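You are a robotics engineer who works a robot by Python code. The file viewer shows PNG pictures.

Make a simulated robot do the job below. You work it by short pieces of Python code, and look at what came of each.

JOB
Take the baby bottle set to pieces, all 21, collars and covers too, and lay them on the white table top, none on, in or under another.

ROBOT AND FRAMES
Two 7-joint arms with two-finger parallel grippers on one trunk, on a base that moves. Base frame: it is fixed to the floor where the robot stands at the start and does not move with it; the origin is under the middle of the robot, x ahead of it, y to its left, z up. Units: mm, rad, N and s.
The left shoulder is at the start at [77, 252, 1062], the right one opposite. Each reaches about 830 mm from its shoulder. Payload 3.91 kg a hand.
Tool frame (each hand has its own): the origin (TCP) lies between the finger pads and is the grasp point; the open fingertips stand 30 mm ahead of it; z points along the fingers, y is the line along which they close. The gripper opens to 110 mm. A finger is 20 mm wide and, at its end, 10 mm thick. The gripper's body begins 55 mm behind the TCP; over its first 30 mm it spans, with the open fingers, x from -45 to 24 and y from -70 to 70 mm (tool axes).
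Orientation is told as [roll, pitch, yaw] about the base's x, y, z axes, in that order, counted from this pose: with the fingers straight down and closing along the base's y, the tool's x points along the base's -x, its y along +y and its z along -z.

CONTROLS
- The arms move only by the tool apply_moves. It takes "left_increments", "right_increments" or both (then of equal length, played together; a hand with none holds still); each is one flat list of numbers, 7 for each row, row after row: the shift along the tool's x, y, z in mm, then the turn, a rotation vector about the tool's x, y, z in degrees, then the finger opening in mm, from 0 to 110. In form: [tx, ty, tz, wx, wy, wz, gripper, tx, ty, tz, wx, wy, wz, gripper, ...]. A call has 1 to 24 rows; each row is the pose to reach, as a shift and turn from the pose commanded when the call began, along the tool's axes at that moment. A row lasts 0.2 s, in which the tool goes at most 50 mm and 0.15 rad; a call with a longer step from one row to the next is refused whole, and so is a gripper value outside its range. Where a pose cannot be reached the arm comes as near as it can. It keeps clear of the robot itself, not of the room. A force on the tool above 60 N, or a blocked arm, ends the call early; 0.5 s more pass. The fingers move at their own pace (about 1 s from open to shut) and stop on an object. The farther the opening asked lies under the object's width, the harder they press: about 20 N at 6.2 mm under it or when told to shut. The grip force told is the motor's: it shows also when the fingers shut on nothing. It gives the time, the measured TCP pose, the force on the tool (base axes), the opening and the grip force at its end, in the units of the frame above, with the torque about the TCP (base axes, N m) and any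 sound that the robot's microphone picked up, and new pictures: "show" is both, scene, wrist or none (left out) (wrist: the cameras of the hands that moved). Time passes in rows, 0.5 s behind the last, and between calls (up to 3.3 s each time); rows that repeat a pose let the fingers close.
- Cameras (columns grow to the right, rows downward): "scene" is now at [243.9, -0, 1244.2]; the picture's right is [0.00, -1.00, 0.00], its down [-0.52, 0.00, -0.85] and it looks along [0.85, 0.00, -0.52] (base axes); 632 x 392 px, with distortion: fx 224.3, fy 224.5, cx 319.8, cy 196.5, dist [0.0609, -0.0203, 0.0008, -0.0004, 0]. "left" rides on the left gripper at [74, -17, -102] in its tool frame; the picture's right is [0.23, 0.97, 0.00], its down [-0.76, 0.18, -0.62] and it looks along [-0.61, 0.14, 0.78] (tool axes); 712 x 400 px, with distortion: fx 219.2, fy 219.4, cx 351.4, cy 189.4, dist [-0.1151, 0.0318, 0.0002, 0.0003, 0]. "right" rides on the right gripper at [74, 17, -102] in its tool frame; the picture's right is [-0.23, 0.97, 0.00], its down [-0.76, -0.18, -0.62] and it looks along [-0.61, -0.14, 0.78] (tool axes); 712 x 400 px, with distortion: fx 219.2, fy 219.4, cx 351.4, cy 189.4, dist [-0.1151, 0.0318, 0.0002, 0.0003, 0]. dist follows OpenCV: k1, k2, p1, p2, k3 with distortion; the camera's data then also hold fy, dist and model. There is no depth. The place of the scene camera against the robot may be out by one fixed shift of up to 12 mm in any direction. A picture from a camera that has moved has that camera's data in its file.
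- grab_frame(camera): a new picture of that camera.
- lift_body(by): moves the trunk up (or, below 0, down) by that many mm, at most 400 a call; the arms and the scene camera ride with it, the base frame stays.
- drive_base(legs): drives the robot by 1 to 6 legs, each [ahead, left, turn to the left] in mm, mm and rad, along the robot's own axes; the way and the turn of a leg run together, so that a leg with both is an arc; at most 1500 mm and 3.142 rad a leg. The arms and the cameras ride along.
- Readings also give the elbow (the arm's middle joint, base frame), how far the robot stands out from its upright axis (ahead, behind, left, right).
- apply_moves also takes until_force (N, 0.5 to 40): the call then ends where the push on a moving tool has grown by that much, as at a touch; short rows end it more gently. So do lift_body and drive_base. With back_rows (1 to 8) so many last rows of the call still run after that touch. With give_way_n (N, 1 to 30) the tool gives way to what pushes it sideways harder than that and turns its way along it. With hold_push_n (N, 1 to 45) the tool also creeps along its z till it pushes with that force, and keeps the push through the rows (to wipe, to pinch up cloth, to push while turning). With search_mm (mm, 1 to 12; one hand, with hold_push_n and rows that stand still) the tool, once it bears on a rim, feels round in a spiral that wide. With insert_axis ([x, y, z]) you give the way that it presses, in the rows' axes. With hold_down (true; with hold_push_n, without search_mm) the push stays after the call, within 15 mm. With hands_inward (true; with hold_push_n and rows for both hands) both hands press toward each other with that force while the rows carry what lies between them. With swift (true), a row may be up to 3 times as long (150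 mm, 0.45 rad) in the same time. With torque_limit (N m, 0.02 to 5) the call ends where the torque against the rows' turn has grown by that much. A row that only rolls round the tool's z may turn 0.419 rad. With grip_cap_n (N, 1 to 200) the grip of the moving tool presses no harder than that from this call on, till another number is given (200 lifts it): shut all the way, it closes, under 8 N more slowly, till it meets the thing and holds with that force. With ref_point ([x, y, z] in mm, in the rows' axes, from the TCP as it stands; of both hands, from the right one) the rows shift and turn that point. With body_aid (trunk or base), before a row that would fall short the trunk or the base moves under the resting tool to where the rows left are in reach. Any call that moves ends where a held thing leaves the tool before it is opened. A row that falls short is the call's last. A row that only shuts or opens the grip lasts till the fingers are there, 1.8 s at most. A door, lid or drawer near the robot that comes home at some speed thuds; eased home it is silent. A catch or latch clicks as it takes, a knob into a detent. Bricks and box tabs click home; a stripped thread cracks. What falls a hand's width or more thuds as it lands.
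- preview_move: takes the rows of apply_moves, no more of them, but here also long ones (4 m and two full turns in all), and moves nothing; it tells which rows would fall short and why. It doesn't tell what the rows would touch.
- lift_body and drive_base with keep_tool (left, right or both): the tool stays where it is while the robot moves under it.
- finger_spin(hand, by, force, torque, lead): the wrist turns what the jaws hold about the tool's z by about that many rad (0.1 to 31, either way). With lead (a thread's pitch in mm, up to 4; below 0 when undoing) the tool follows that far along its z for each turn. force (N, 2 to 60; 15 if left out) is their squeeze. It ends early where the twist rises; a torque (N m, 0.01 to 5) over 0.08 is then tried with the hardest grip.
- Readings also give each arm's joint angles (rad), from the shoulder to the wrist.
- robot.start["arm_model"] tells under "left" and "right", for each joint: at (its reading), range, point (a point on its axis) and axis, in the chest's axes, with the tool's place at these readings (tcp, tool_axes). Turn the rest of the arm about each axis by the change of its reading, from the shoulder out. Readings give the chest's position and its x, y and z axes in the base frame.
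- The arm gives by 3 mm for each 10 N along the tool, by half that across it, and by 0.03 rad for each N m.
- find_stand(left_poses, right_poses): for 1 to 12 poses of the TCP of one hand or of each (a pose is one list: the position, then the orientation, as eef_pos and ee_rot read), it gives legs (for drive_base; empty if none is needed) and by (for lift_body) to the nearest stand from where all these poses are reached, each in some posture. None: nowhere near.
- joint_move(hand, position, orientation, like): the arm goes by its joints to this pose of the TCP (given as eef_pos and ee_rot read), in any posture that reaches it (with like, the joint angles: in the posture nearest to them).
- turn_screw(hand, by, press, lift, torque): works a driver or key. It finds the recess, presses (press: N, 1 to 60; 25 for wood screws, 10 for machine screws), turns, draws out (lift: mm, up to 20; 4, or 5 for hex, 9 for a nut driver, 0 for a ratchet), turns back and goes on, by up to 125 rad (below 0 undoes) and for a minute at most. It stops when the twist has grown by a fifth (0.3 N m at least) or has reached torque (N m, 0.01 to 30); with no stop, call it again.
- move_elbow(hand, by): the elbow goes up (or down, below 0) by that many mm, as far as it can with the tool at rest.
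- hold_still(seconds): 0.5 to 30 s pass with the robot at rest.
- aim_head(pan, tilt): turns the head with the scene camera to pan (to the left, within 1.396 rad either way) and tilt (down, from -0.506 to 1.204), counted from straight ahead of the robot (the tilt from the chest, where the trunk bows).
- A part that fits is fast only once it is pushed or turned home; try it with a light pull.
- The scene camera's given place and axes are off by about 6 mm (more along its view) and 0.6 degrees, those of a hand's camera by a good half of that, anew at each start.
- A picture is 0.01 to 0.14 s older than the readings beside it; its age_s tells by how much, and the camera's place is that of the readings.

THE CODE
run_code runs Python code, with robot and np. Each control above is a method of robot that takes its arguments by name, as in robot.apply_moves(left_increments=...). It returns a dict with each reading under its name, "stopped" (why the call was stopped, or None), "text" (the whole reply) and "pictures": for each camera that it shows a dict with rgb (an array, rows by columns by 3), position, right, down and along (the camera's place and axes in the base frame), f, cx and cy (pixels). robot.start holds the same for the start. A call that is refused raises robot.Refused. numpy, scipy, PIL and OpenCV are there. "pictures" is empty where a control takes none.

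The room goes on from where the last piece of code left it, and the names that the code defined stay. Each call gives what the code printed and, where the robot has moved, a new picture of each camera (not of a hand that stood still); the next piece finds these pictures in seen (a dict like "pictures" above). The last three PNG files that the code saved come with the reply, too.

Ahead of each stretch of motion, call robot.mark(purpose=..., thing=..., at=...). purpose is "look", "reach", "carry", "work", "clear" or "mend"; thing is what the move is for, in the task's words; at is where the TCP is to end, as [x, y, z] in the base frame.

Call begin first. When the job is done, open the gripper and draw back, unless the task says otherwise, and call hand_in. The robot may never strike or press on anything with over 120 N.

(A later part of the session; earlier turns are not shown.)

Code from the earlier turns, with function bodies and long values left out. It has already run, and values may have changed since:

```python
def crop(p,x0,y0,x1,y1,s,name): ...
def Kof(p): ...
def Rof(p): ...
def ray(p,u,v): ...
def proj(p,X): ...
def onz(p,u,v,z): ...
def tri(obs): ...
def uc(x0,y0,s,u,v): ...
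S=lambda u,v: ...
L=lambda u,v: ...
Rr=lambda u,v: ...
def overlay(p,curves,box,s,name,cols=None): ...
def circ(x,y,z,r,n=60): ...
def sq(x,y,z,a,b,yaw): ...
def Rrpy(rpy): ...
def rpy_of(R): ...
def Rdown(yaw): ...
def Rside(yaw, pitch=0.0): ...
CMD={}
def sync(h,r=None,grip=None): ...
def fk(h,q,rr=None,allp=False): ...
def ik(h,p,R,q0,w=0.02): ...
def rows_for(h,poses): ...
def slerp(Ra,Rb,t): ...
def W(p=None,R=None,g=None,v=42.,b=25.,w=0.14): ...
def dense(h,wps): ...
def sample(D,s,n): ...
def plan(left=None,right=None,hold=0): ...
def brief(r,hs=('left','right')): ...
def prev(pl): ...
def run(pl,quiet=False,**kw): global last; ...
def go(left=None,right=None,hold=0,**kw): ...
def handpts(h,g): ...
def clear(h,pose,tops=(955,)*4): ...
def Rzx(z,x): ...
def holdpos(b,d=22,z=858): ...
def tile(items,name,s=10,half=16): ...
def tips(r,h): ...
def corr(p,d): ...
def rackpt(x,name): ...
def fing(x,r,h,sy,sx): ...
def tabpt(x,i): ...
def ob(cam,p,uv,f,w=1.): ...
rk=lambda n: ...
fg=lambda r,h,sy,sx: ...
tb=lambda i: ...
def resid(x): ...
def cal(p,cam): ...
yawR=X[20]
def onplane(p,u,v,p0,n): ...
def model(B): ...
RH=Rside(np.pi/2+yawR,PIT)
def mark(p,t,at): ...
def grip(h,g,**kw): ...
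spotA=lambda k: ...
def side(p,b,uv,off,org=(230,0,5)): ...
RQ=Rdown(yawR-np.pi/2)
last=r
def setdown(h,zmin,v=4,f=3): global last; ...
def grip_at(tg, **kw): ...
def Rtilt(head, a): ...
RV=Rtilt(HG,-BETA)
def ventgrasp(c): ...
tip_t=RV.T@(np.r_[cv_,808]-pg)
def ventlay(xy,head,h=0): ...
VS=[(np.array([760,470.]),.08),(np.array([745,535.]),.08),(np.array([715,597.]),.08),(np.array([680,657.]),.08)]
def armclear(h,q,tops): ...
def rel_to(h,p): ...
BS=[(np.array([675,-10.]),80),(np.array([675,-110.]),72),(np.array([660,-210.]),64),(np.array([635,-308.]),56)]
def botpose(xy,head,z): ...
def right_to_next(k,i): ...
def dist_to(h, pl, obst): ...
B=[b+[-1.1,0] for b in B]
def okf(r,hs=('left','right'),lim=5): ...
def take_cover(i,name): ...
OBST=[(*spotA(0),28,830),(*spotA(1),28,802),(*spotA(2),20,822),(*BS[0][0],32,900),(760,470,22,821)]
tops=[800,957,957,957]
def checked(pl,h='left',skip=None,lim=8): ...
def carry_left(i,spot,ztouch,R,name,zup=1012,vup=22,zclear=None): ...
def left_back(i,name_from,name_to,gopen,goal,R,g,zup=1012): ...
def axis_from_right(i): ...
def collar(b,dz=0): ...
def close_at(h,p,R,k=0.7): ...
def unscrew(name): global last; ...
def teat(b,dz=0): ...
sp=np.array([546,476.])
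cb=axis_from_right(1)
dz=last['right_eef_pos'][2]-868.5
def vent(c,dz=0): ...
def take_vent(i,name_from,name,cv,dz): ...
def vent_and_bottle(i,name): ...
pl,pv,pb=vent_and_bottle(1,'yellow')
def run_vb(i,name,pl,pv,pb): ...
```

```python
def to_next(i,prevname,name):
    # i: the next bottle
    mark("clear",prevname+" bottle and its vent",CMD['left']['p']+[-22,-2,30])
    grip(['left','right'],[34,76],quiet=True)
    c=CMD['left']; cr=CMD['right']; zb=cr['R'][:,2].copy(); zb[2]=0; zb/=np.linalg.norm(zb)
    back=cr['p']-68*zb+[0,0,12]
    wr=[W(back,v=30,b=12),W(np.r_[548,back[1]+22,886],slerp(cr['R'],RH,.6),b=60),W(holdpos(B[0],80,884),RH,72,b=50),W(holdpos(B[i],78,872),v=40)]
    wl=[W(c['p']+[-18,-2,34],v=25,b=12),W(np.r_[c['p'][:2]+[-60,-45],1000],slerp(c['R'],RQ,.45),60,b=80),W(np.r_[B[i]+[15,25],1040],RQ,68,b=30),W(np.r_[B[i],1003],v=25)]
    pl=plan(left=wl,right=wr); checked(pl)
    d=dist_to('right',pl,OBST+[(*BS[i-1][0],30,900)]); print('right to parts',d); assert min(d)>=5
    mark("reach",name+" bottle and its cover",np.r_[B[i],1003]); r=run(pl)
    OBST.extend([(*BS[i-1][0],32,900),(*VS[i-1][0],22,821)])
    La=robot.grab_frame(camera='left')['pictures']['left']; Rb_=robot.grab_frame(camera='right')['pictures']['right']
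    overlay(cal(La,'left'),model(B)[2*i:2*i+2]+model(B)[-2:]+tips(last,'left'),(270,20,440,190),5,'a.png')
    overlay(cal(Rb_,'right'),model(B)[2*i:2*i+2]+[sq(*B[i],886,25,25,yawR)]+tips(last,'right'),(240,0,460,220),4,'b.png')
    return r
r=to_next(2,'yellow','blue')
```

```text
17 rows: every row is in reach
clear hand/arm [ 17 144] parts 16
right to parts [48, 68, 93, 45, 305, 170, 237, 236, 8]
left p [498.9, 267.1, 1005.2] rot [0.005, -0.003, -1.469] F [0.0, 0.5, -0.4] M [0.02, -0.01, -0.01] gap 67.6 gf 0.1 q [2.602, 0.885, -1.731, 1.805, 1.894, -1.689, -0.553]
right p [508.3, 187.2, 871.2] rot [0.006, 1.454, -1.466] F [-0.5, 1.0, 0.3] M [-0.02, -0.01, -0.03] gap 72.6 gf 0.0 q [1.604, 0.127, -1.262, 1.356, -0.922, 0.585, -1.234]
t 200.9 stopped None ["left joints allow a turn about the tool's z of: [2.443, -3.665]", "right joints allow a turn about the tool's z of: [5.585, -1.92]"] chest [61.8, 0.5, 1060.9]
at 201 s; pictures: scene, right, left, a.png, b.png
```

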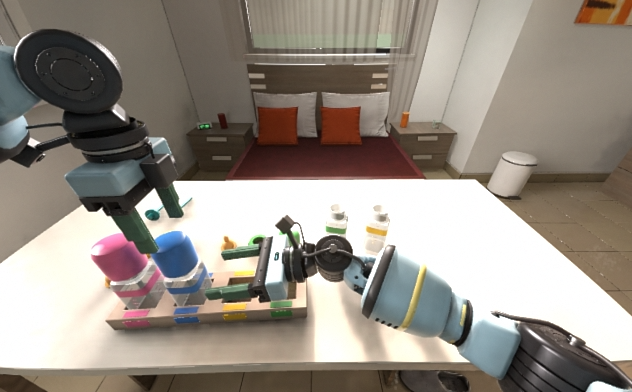

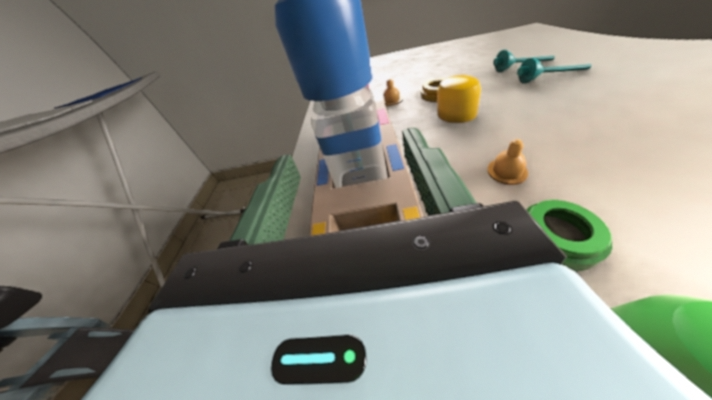

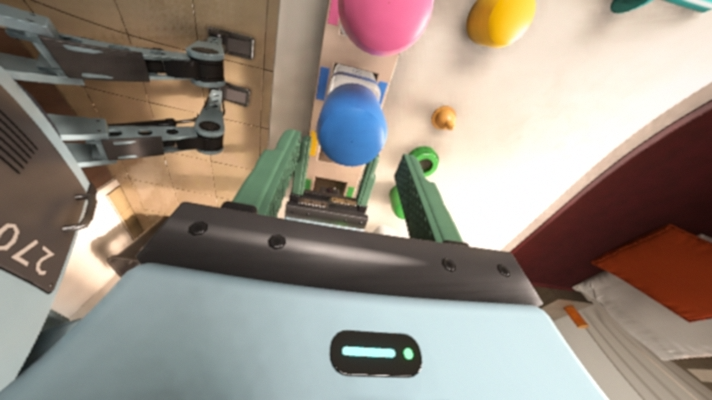

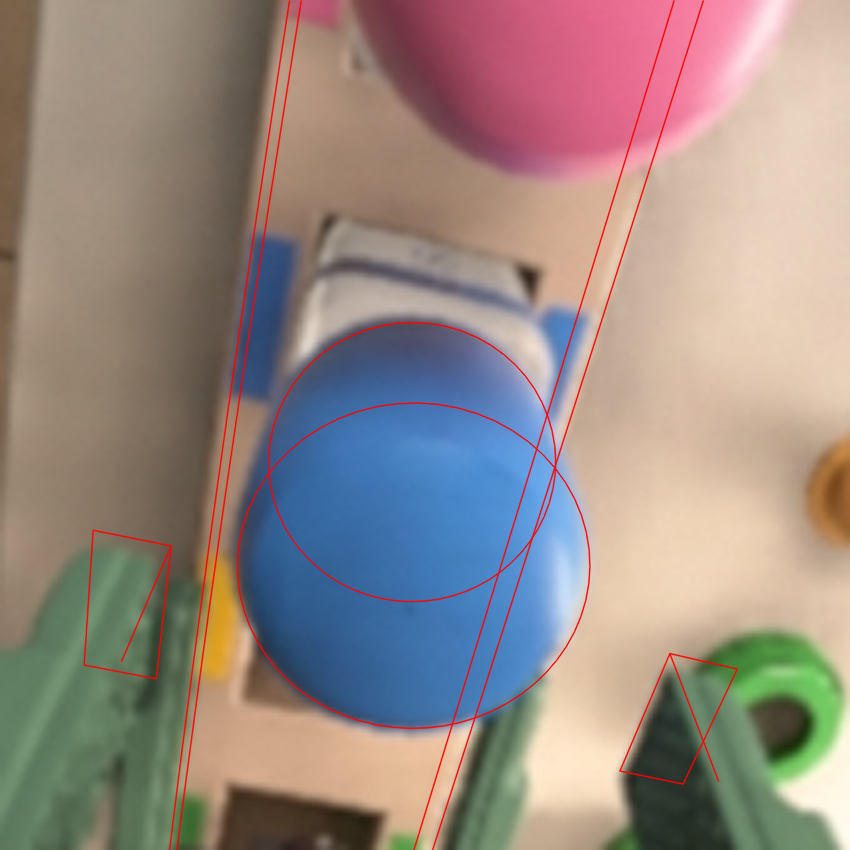

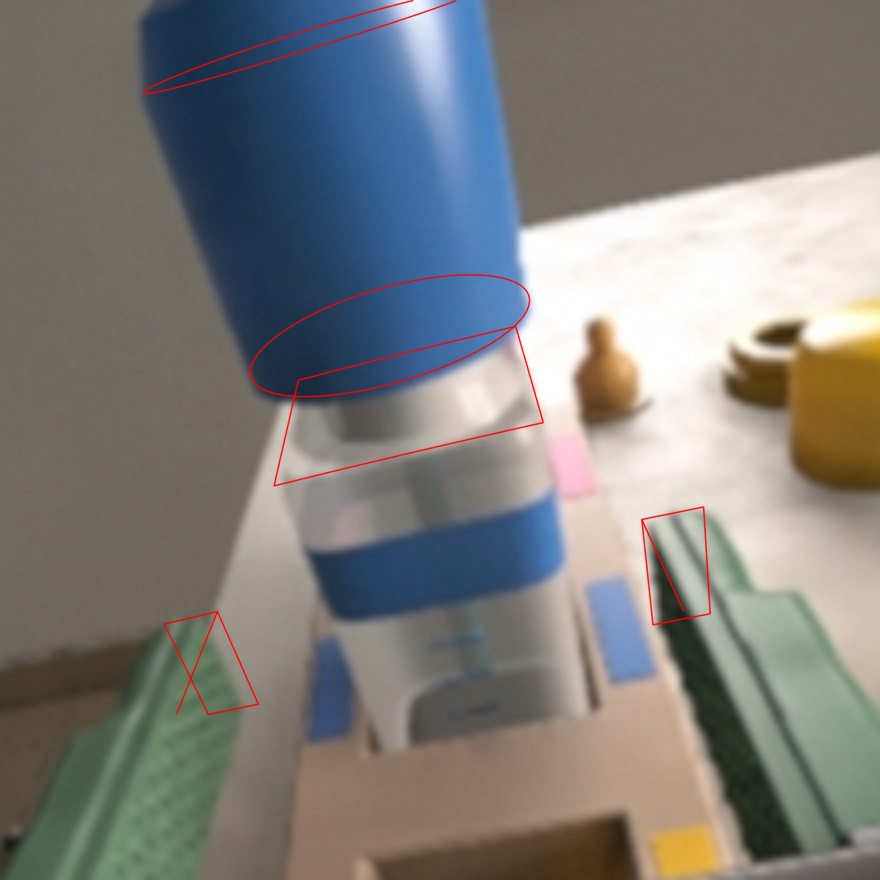

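```python
def take_cover(i,name):
    mark("reach",name+" bottle and its cover",np.r_[B[i],943])
    tl=np.r_[B[i],943.]; tr=holdpos(B[i],21,868.)
    half=lambda h,p:(np.array(p)+rel_to(h,p))/2
    r=go(left=[W(half('left',tl),RQ,68,v=20)],right=[W(half('right',tr),RH,70,v=22)])
    assert okf(r)
    el=tl-np.array(r['left_eef_pos']); er=tr-np.array(r['right_eef_pos']); print('errors',el,er)
    assert max(np.abs(el).max(),np.abs(er).max())<6
    if max(np.abs(el).max(),np.abs(er).max())<2.2: r=grip(['left','right'],[0,0])
    else:
        pl_={h:[(CMD[h]['p']+.55*e,CMD[h]['R'],CMD[h]['g']),(CMD[h]['p']+.55*e,CMD[h]['R'],0)] for h,e in (('left',el),('right',er))}; r=run(pl_)
    assert okf(r,lim=9) and 52<r['left_finger_gap']<58 and 49<r['right_finger_gap']<54
    global ZR0; ZR0=r['right_eef_pos'][2]
    mark("work",name+" cover",np.r_[B[i],962])
    r=go(left=[W(CMD['left']['p']+[0,0,19],v=5)]); brief(r,['right'])
    return r
r=take_cover(2,'blue')
```

```text
left p [500.2, 267.7, 943.9] rot [0.003, -0.003, -1.469] F [-0.8, -0.4, -0.4] M [-0.02, 0.01, 0.02] gap 67.6 gf 0.0 q [2.491, 0.915, -1.777, 1.873, 1.792, -1.574, -0.534]
right p [502.1, 244.6, 869.3] rot [0.008, 1.455, -1.462] F [-0.1, -0.4, 1.2] M [-0.04, -0.04, -0.04] gap 69.5 gf 0.2 q [1.602, -0.038, -1.271, 1.196, -0.939, 0.572, -1.267]
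t 202.3 stopped None ["left joints allow a turn about the tool's z of: [2.443, -3.665]", "right joints allow a turn about the tool's z of: [5.411, -1.92]"] chest [62.1, -1.2, 1063.8]
errors [-0.53 -0.77 -0.9 ] [-0.3   1.44 -1.3 ]
left p [500.2, 267.7, 943.8] rot [0.003, -0.003, -1.469] F [0.5, -0.1, 0.4] M [0.02, -0.01, -0.04] gap 55.4 gf 19.5 q [2.491, 0.915, -1.775, 1.873, 1.792, -1.574, -0.534]
right p [502.5, 244.4, 869.1] rot [0.014, 1.454, -1.452] F [-0.1, -0.2, 0.9] M [0.0, 0.0, 0.03] gap 51.2 gf 20.1 q [1.602, -0.038, -1.271, 1.194, -0.939, 0.574, -1.267]
t 203.5 stopped None ["left joints allow a turn about the tool's z of: [2.443, -3.665]", "right joints allow a turn about the tool's z of: [5.411, -1.92]"] chest [62.2, -1.1, 1063.8]
left p [498.7, 267.9, 962.7] rot [0.005, -0.003, -1.471] F [0.1, -0.2, -1.1] M [0.02, 0.02, -0.05] gap 55.4 gf 19.5 q [2.517, 0.911, -1.749, 1.859, 1.82, -1.614, -0.538]
t 204.9 stopped None ["left joints allow a turn about the tool's z of: [2.443, -3.665]", 'heard: pop'] chest [62.2, -1.1, 1063.8]
right p [502.5, 244.4, 869.1] rot [0.014, 1.454, -1.452] F [0.3, -0.2, -0.1] M [0.03, 0.05, -0.02] gap 51.2 gf 19.6 q [1.602, -0.038, -1.271, 1.194, -0.939, 0.574, -1.267]
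t 204.9 stopped None ["left joints allow a turn about the tool's z of: [2.443, -3.665]", 'heard: pop'] chest [62.2, -1.1, 1063.8]
at 205 s; pictures: scene, right, left
```

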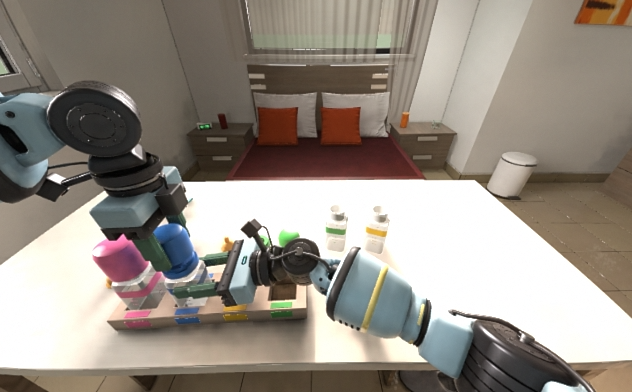

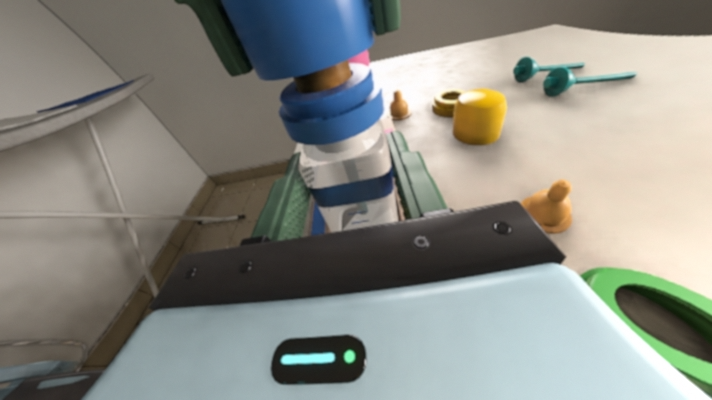

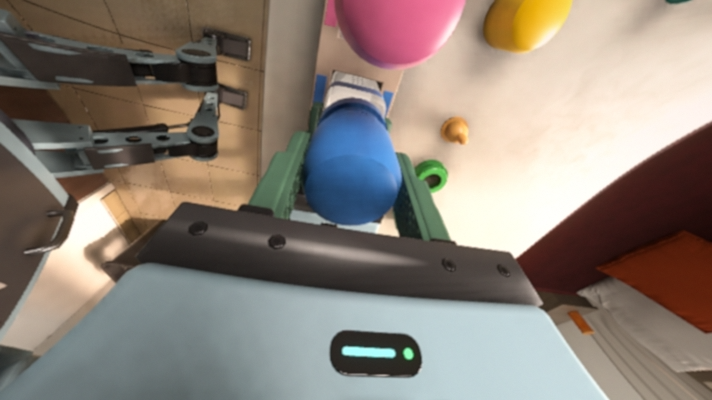

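```python
sp=np.array([464,478.])
r=carry_left(2,sp,815,RQ,"blue cover")
cb=axis_from_right(2); dz=last['right_eef_pos'][2]-ZR0; print(cb,dz)
Rc_=robot.grab_frame(camera='right')['pictures']['right']
overlay(cal(Rc_,'right'),collar(cb,dz),(230,0,450,220),4,'a.png')
crop(robot.grab_frame(camera='left')['pictures']['left'],0,0,712,400,1,'c.png')
r=left_back(2,"blue cover","blue collar",68,np.r_[cb,930.5+dz],RQ,67)
OBST.append((*sp,28,830))
Ld=robot.grab_frame(camera='left')['pictures']['left']
overlay(cal(Ld,'left'),collar(cb,dz)+tips(last,'left'),(280,90,430,230),6,'b.png')
```

```text
13 rows: every row is in reach
clear hand/arm [ 29 115] parts 45
left p [462.7, 474.7, 823.2] rot [-0.003, 0.002, -1.47] F [0.0, -0.5, -0.3] M [-0.01, 0.01, 0.0] gap 55.4 gf 19.9 q [2.334, 1.368, -1.904, 1.794, 1.574, -1.422, -1.051]
t 207.9 stopped None ["left joints allow a turn about the tool's z of: [1.92, -4.014]"] chest [62.2, -1.0, 1063.8]
setdown left [464.0, 477.7, 813.0] [0.3, -0.2, 1.3] 55.4 touch []
[500.1  266.98] 0.0
15 rows: every row is in reach
clear hand/arm [ 29 119] parts 17
left p [498.9, 268.1, 931.3] rot [-0.002, -0.002, -1.47] F [1.0, 1.0, 0.3] M [0.02, -0.02, -0.04] gap 66.9 gf 0.1 q [2.428, 0.922, -1.733, 1.878, 1.756, -1.581, -0.525]
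t 213.5 stopped None ["left joints allow a turn about the tool's z of: [2.443, -3.491]"] chest [61.6, -0.2, 1063.5]
at 213 s; pictures: scene, left, a.png, c.png, b.png
```

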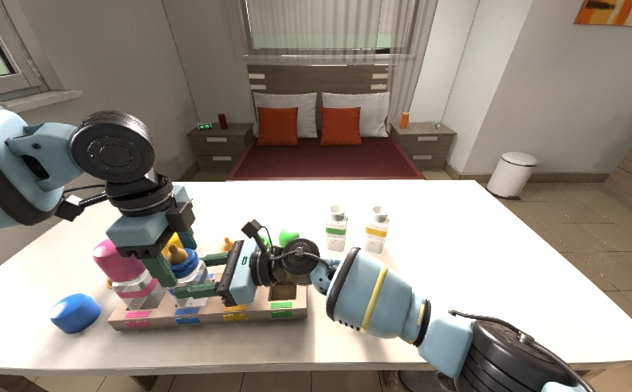

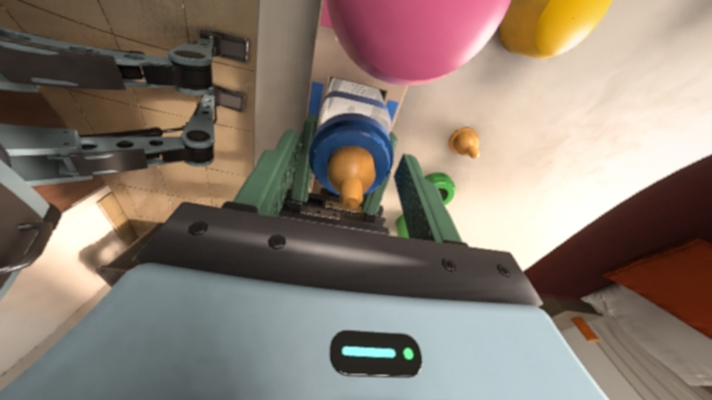

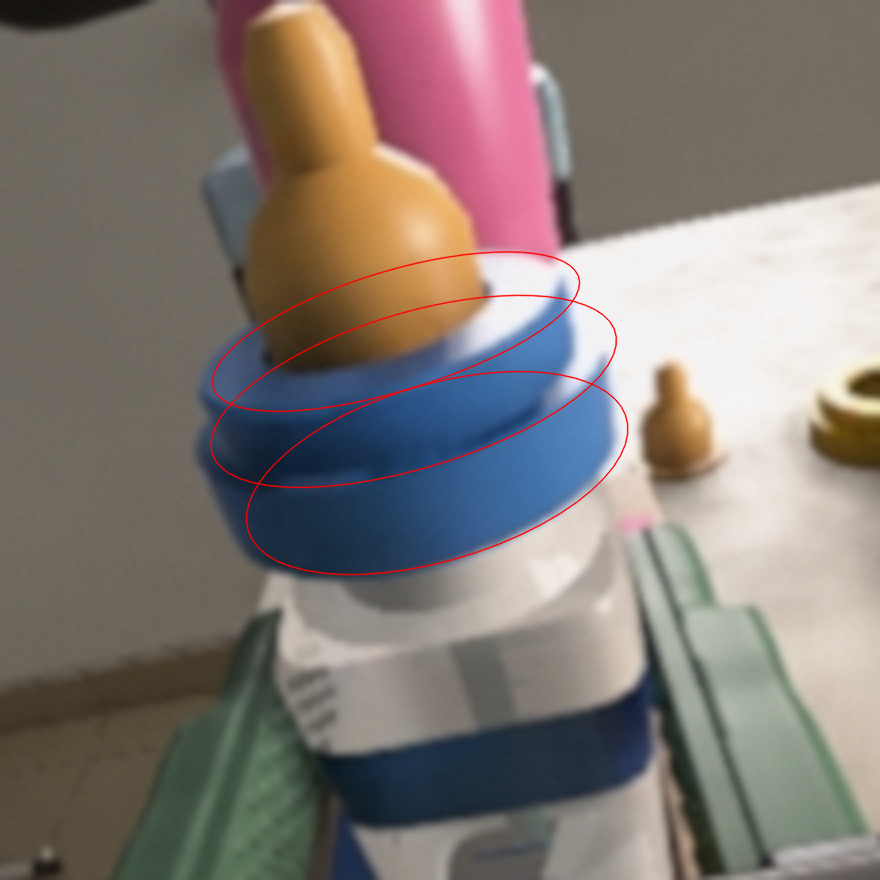

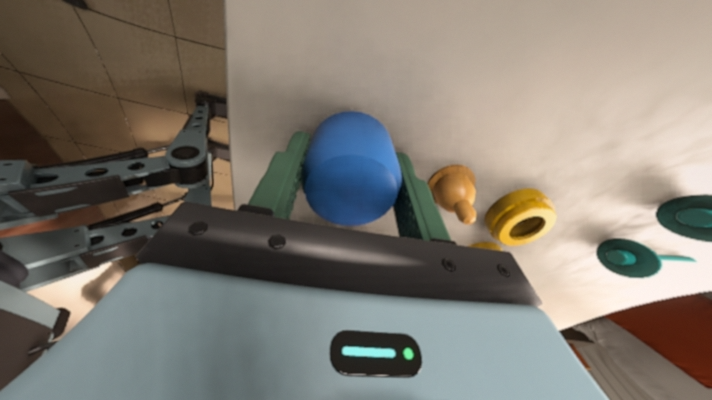

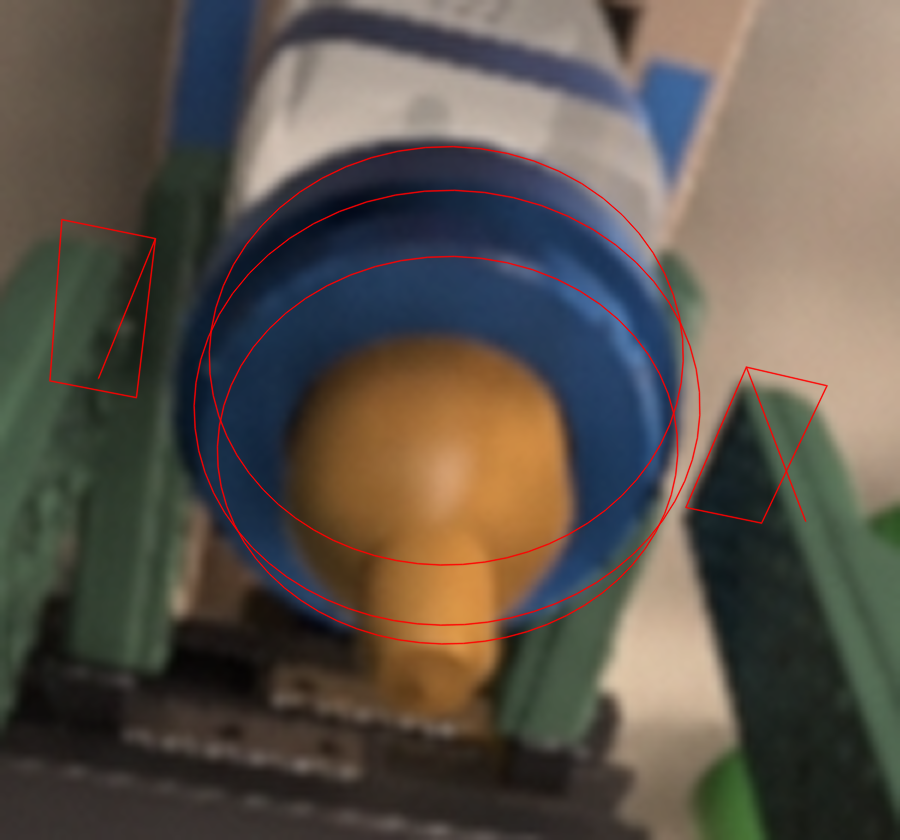

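```python
cb=np.array([498.3,267.8])
r=close_at('left',np.r_[cb,929.0],RQ,k=.8)
r=unscrew("blue collar")
crop(robot.grab_frame(camera='right')['pictures']['right'],210,0,450,220,3,'a.png')
```

```text
left p [499.1, 267.0, 927.9] rot [0.001, -0.004, -1.469] F [3.1, -0.6, 0.5] M [-0.03, -0.19, -0.01] gap 54.0 gf 20.2 q [2.423, 0.925, -1.733, 1.885, 1.749, -1.576, -0.522]
t 214.8 stopped None ["left joints allow a turn about the tool's z of: [2.443, -3.491]"] chest [61.7, -0.2, 1063.5]
left p [498.1, 268.2, 940.7] rot [-0.006, 0.008, 1.685] F [0.7, -0.8, 0.9] M [0.01, 0.01, 0.01] gap 54.2 gf 19.3 q [1.957, 0.876, -1.086, 1.88, 1.557, -1.92, 2.656]
right p [501.0, 245.1, 870.2] rot [0.016, 1.454, -1.451] F [0.3, 0.2, -1.6] M [-0.04, 0.01, 0.0] gap 51.2 gf 20.0 q [1.604, -0.038, -1.272, 1.196, -0.941, 0.572, -1.264]
t 259.3 stopped it has come off its thread and is still held ['fingers rolled: -12.566', 'strokes: 5', 'stopped: it has come off its thread and is still held'] chest [62.4, 0.7, 1063.5]
at 259 s; pictures: scene, left, a.png
```

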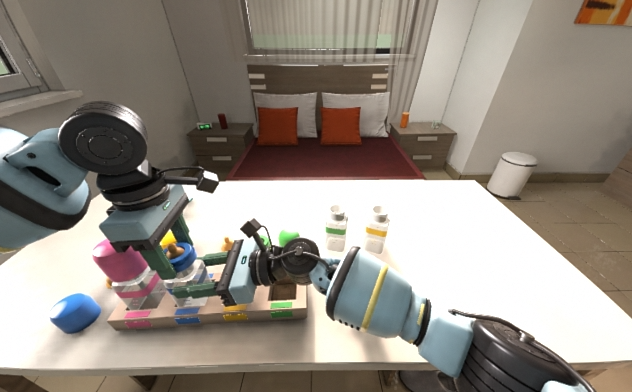

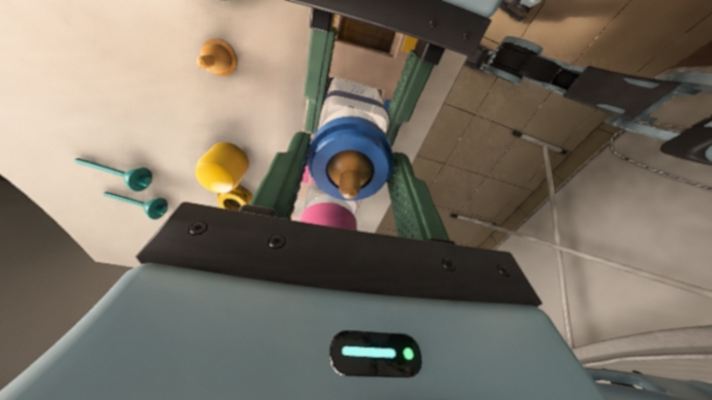

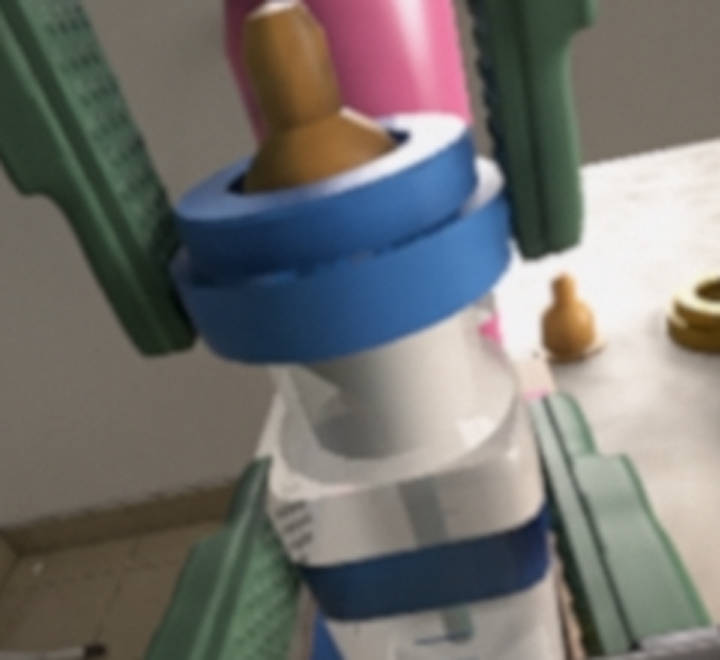

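```python
RW=Rdown(1.68); sp=np.array([456,558.])
r=carry_left(2,sp,814,RW,"blue collar",vup=16)
cb=axis_from_right(2)+[-0.5,0.7]; dz=last['right_eef_pos'][2]-ZR0; print(cb,dz)
Re=robot.grab_frame(camera='right')['pictures']['right']
overlay(cal(Re,'right'),teat(cb,dz),(230,0,450,220),4,'a.png')
crop(robot.grab_frame(camera='left')['pictures']['left'],0,0,712,400,1,'c.png')
r=left_back(2,"blue collar","blue bottle's teat",66,np.r_[cb,948+dz],RW,46)
OBST.append((*sp,28,802))
```

```text
17 rows: every row is in reach
clear hand/arm [ 31 140] parts 42
left p [456.0, 559.5, 816.9] rot [0.003, 0.0, 1.682] F [-0.1, 0.1, 0.1] M [-0.01, 0.03, 0.03] gap 54.2 gf 19.8 q [1.998, 1.443, -1.543, 1.6, 1.548, -1.459, 1.841]
t 263.0 stopped None ["left joints allow a turn about the tool's z of: [4.712, -1.047]"] chest [62.4, 0.8, 1063.6]
setdown left [455.8, 558.4, 809.0] [-0.1, -1.1, -0.1] 54.2 touch []
[498.15 267.53] 0.8999999999999773
16 rows: every row is in reach
clear hand/arm [ 30 165] parts 49
left p [498.9, 268.3, 951.2] rot [0.0, -0.003, 1.679] F [-0.3, 0.1, 0.7] M [-0.06, -0.02, -0.01] gap 46.6 gf 0.0 q [2.344, 0.922, -1.566, 1.866, 1.735, -1.695, 2.634]
t 268.8 stopped None ["left joints allow a turn about the tool's z of: [5.585, -0.349]"] chest [62.1, 0.2, 1063.9]
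at 269 s; pictures: scene, left, a.png, c.png
```

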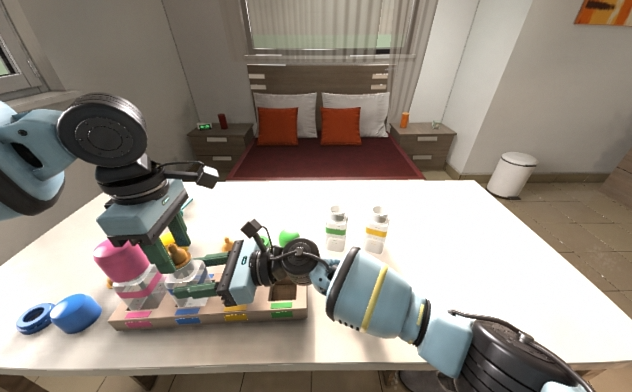

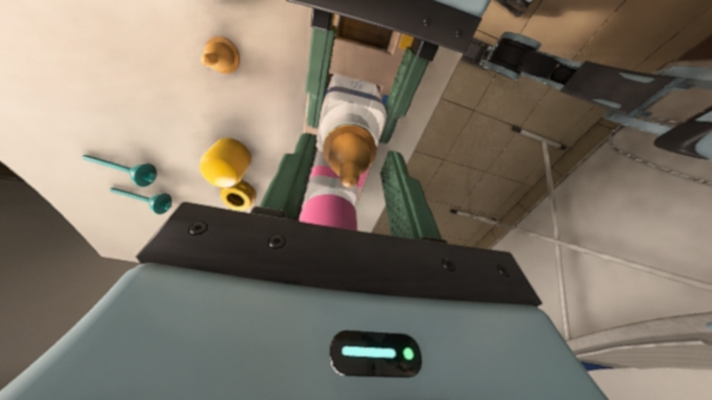

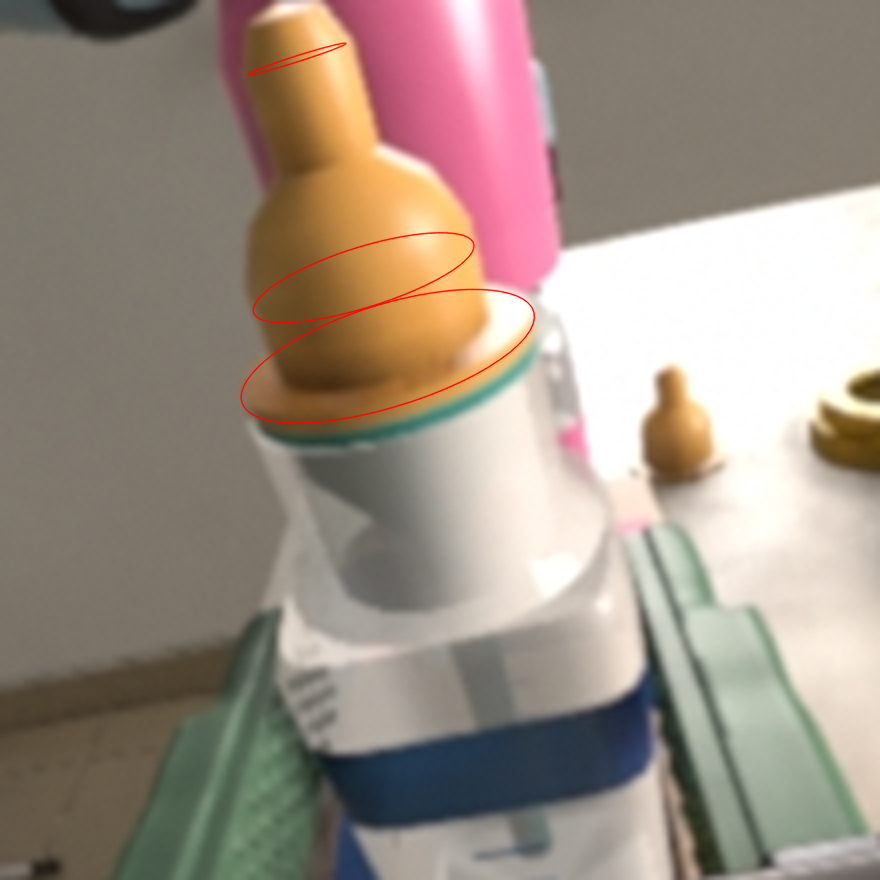

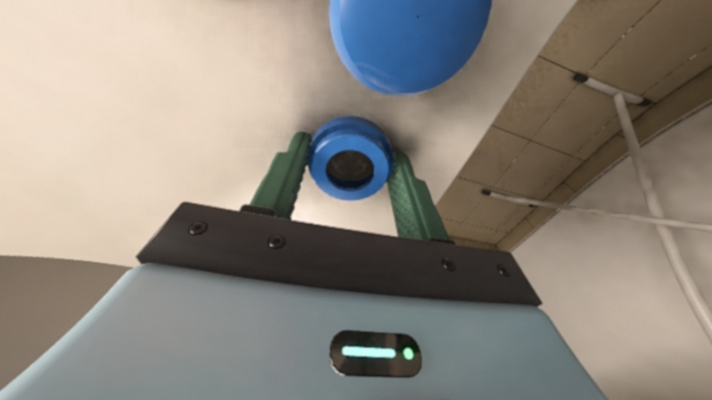

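```python
r=close_at('left',np.r_[cb,947.5+dz],RW)
assert 24<r['left_finger_gap']<30
sp=np.array([536,548.])
r=carry_left(2,sp,817,RW,"blue bottle's teat",vup=18)
Rf=robot.grab_frame(camera='right')['pictures']['right']
cb=axis_from_right(2)+[-0.5,0.7]; dz=last['right_eef_pos'][2]-ZR0; print(cb,dz,last['right_eef_pos'])
overlay(cal(Rf,'right'),vent(cb,dz),(230,0,450,220),4,'a.png')
```

```text
left p [497.7, 267.4, 949.6] rot [-0.001, -0.003, 1.676] F [-0.6, -0.8, 0.7] M [-0.02, 0.0, -0.04] gap 27.1 gf 20.0 q [2.34, 0.923, -1.567, 1.873, 1.731, -1.691, 2.637]
t 269.8 stopped None ["left joints allow a turn about the tool's z of: [5.585, -0.349]"] chest [62.1, 0.2, 1063.9]
16 rows: every row is in reach
clear hand/arm [ 31 176] parts 41
left p [536.7, 549.2, 826.9] rot [-0.002, -0.004, 1.679] F [0.5, -0.4, 0.5] M [-0.01, 0.0, -0.01] gap 27.1 gf 19.5 q [2.129, 1.19, -1.667, 1.292, 1.593, -1.464, 1.78]
t 273.4 stopped None ["left joints allow a turn about the tool's z of: [4.712, -1.222]"] chest [62.7, 0.9, 1064.5]
setdown left [536.8, 548.3, 817.5] [0.5, 0.3, 0.2] 27.1 touch []
[498.16 267.53] 1.0 [500.9, 245.1, 870.1]
at 275 s; pictures: scene, left, a.png
```

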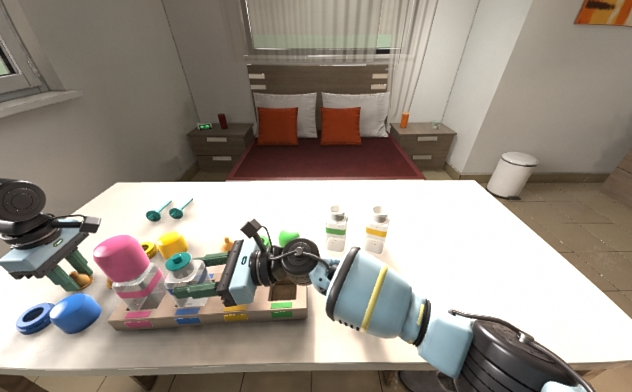

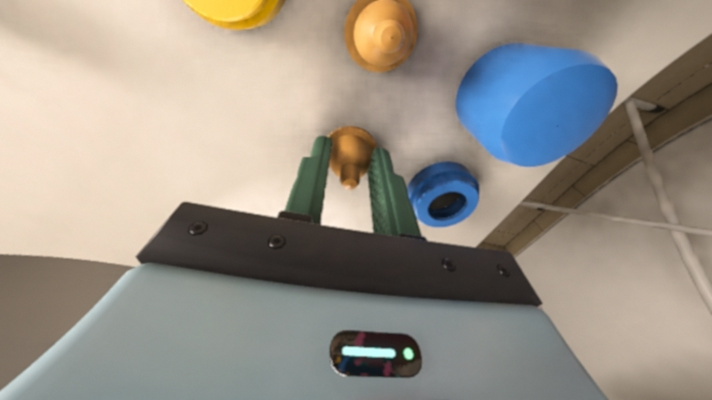

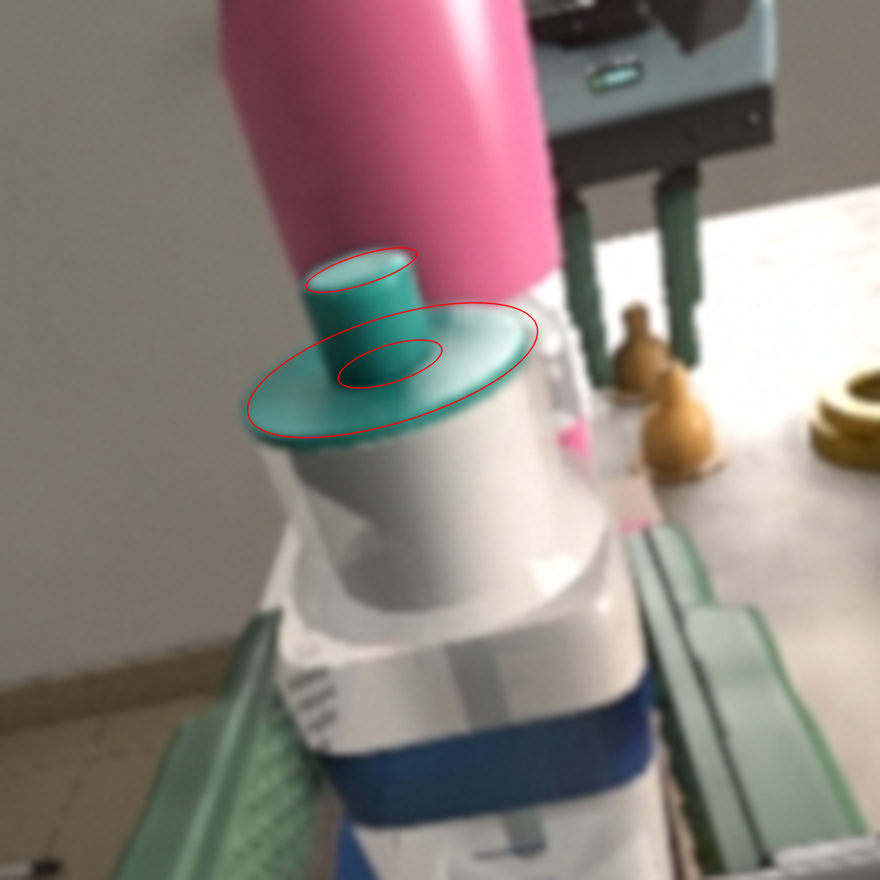

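```python
r=take_vent(2,"blue bottle's teat","blue bottle's vent",cb+[-0.7,0],dz-0.7)
OBST.append((*sp,20,822))
crop(robot.grab_frame(camera='right')['pictures']['right'],210,0,450,220,3,'a.png')
VS[2]=(np.array([722,600.]),.08)
pl,pv,pb=vent_and_bottle(2,'blue'); print(len(pl['left']))
for a,b in zip(pl['left'],pl['right']): print(a[0]+a[1]@tip_t,b[0])
```

```text
16 rows: every row is in reach
clear hand/arm [ 16 154] parts 19
left p [507.3, 271.2, 956.8] rot [0.002, 0.632, 0.453] F [0.6, -0.7, 0.0] M [0.0, 0.0, 0.01] gap 32.6 gf 0.1 q [2.351, 0.764, -1.74, 1.349, 2.281, -1.892, 1.122]
t 279.3 stopped None ["left joints allow a turn about the tool's z of: [4.189, -2.094]"] chest [62.5, 0.9, 1064.8]
left p [506.5, 273.0, 943.5] rot [0.002, 0.631, 0.454] F [0.1, 0.1, 1.3] M [-0.02, 0.01, -0.02] gap 25.6 gf 0.2 q [2.356, 0.77, -1.782, 1.356, 2.285, -1.862, 1.098]
t 280.2 stopped None ["left joints allow a turn about the tool's z of: [4.189, -2.269]"] chest [62.5, 0.9, 1063.4]
want [507.59 272.43 944.54]
left p [508.7, 274.0, 942.8] rot [0.004, 0.63, 0.455] F [0.5, 0.3, 0.1] M [0.02, -0.03, 0.01] gap 12.7 gf 19.8 q [2.356, 0.768, -1.78, 1.353, 2.283, -1.864, 1.096]
t 280.8 stopped None ["left joints allow a turn about the tool's z of: [4.189, -2.269]"] chest [62.5, 0.8, 1063.4]
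20 rows: every row is in reach
clear hand/arm [ 28 153] parts 8
tube tip to other bottles [42]
19 rows: every row is in reach
right hand to parts [69, 60, 82, 45, 298, 151, 206, 187, 43, 331, 180, 264, 256] held bottle to bottles [139, 101]
27
[497.66 268.39 822.71] [501.45 247.11 868.4 ]
[497.66 268.39 848.09] [501.45 247.11 868.4 ]
[497.66 268.39 873.47] [501.45 247.11 868.4 ]
[497.66 268.39 898.85] [501.45 247.11 868.4 ]
[497.66 268.39 924.23] [501.45 247.11 868.4 ]
[519.4  286.98 937.48] [501.45 247.11 868.4 ]
[558.33 319.81 934.82] [501.45 247.11 868.4 ]
[597.09 352.05 934.55] [501.45 247.11 868.4 ]
[635.36 383.63 936.61] [501.45 247.11 876.33]
[672.14 414.89 938.65] [501.45 247.11 892.18]
[706.37 446.25 937.88] [501.45 247.11 908.03]
[737.42 477.88 932.99] [503.11 231.03 922.  ]
[763.42 508.53 922.86] [507.39 189.63 922.  ]
[782.84 536.28 907.76] [511.66 148.24 922.  ]
[798.9  562.48 891.09] [515.94 106.85 922.  ]
[813.6  588.19 875.03] [520.38  65.47 921.89]
[822.65 605.1  854.11] [525.32  24.16 921.41]
[824.25 608.2  829.24] [530.79 -17.09 920.56]
[824.25 608.2  804.84] [536.57 -58.28 919.49]
[824.25 608.2  792.64] [542.35 -99.48 918.42]
[824.25 608.2  792.64] [ 548.13 -140.67  917.35]
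[824.25 608.2  792.64] [ 553.92 -181.87  916.27]
[824.25 608.2  792.64] [ 570.93 -218.8   913.47]
[824.25 608.2  792.64] [ 609.47 -229.79  907.43]
[824.25 608.2  792.64] [ 645.38 -229.    896.89]
[824.25 608.2  792.64] [ 650.79 -228.87  875.91]
[824.25 608.2  792.64] [ 650.79 -228.87  866.  ]
at 281 s; pictures: scene, left, a.png
```

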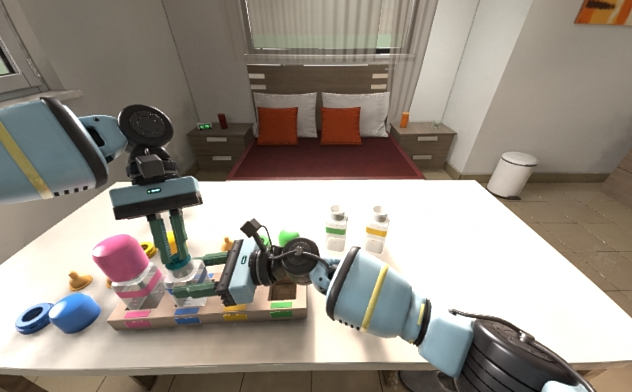

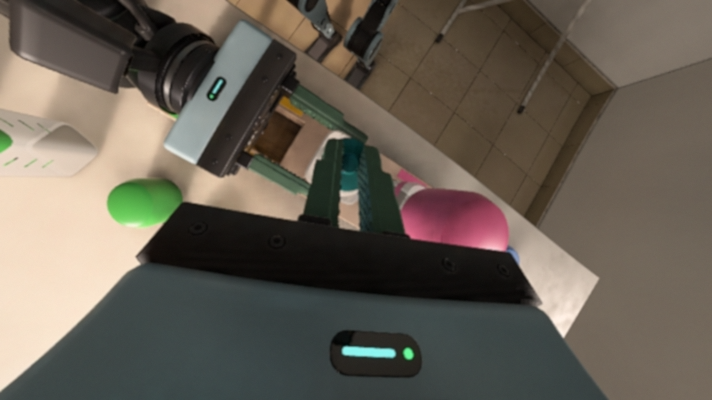

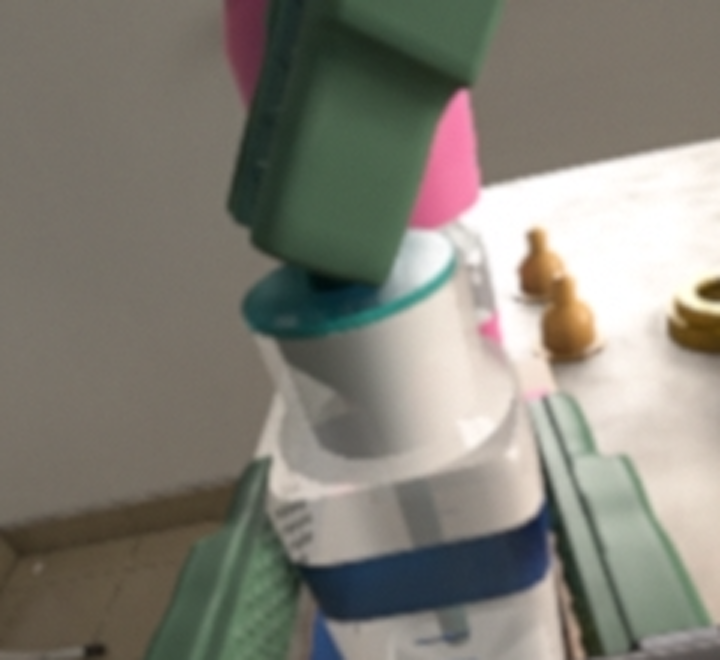

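```python
def vent_and_bottle(i,name,wait=6):
    c=CMD['left']; p0=c['p'].copy(); pv,Rl=ventlay(*VS[i],h=9)
    mid=np.r_[p0[:2]*.4+pv[:2]*.6+[25,-15],1052]
    plL=plan(left=[W(p0+[0,0,132],v=28,b=10),W(mid,slerp(RV,Rl,.6),b=100),W(pv+[0,0,70],Rl,b=30),W(pv,v=25)])
    checked(plL,skip=i)
    pb,Rb=botpose(*BS[i],867); r0=CMD['right']['p'].copy()
    wr=[W(np.r_[r0[:2],922],v=19,b=10),W(holdpos(B[0],60,922),b=60,v=47),W(np.r_[pb[:2]+[-90,-2],915],Rb,b=50,v=47),W(pb+[0,0,35],Rb,b=25,v=44),W(pb,v=22)]
    plR=plan(right=wr); pvw=prev(plR); assert 'short' not in pvw['text']
    held=[a[0]+21*a[1][:,2] for a in plR['right']]
    d=dist_to('right',plR,OBST); dh=[round(min(np.linalg.norm(h[:2]-BS[j][0]) for h in held)) for j in range(i)]
    print('right hand to parts',d,'held bottle to bottles',dh); assert min(d)>15 and min(dh)>85
    cr=CMD['right']
    Rr_=[(cr['p'],cr['R'],0)]*wait+plR['right']; Ll=plL['left']; n=max(len(Rr_),len(Ll)); print(n)
    return {'left':Ll+[Ll[-1]]*(n-len(Ll)),'right':Rr_+[Rr_[-1]]*(n-len(Rr_))},pv,pb
VS[2]=(np.array([732,606.]),.08)
pl,pv,pb=vent_and_bottle(2,'blue')
r=run_vb(2,'blue',pl,pv,pb); tops[2]=800
```

```text
20 rows: every row is in reach
clear hand/arm [ 29 154] parts 17
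17 rows: every row is in reach
right hand to parts [69, 61, 82, 45, 298, 151, 207, 188, 44, 331, 180, 265, 256] held bottle to bottles [140, 101]
23
left p [703.0, 601.6, 822.3] rot [-0.002, -0.779, 0.082] F [0.4, -0.1, 0.3] M [0.01, 0.03, -0.01] gap 12.8 gf 19.9 q [2.096, 1.002, -1.871, 0.873, 1.881, -0.522, -0.145]
right p [650.7, -233.0, 865.7] rot [0.021, 1.454, -2.002] F [0.4, 0.1, -0.5] M [0.0, -0.01, 0.0] gap 51.2 gf 19.6 q [1.398, 0.817, -0.85, 1.34, -0.668, 0.787, -1.449]
t 285.9 stopped None ["left joints allow a turn about the tool's z of: [2.793, -3.491]", "right joints allow a turn about the tool's z of: [5.411, -1.745]"] chest [61.5, 0.4, 1064.2]
setdown left [704.0, 601.9, 815.2] [-0.2, 0.1, -0.4] 12.8 touch []
setdown right [652.5, -231.8, 859.4] [0.5, -0.1, 0.0] 51.2 touch []
at 289 s; pictures: scene, right, left
```

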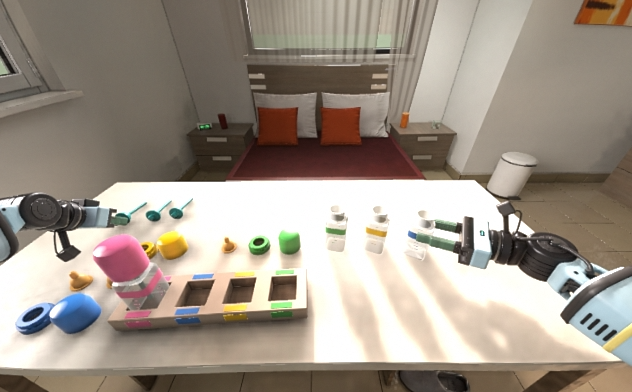

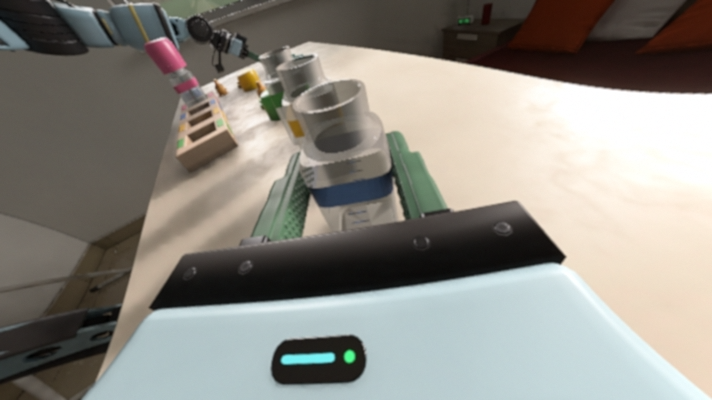

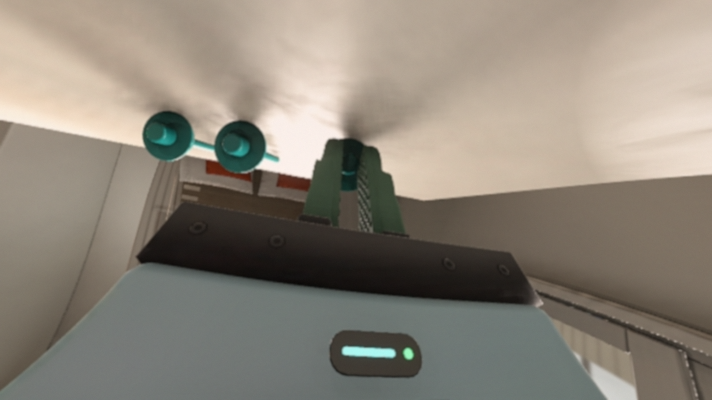

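```python
pvw=robot.preview_move(right_increments=rows_for('right',[(CMD['right']['p']+[-30,-60,12],CMD['right']['R'],70),(np.array([548,-270,886.]),slerp(CMD['right']['R'],RH,.6),70),(holdpos(B[0],80,884),RH,70),(holdpos(B[3],78,872),RH,70),(holdpos(B[3],21,868),RH,70),(holdpos(B[3],21,922),RH,70)]))
print(pvw['text'])
if 'short' not in pvw['text']: r=to_next(3,'blue','pink')
```

```text
every row is in reach
19 rows: every row is in reach
clear hand/arm [ 17 192] parts 13
right to parts [49, 59, 66, 44, 253, 106, 165, 153, 39, 286, 154, 238, 224, 8]
left p [490.7, 349.4, 1004.9] rot [0.001, -0.001, -1.471] F [0.5, 0.4, -0.5] M [-0.02, 0.02, 0.02] gap 67.9 gf 0.1 q [2.662, 1.063, -1.817, 1.794, 1.861, -1.719, -0.747]
right p [496.8, 271.0, 870.2] rot [0.024, 1.455, -1.446] F [1.0, 0.2, -0.9] M [-0.01, 0.03, -0.01] gap 73.4 gf 0.1 q [1.583, -0.119, -1.237, 1.121, -1.0, 0.586, -1.258]
t 293.8 stopped None ["left joints allow a turn about the tool's z of: [2.269, -3.665]", "right joints allow a turn about the tool's z of: [5.411, -1.745]"] chest [61.5, 0.3, 1064.4]
at 294 s; pictures: scene, right, left, a.png, b.png
```

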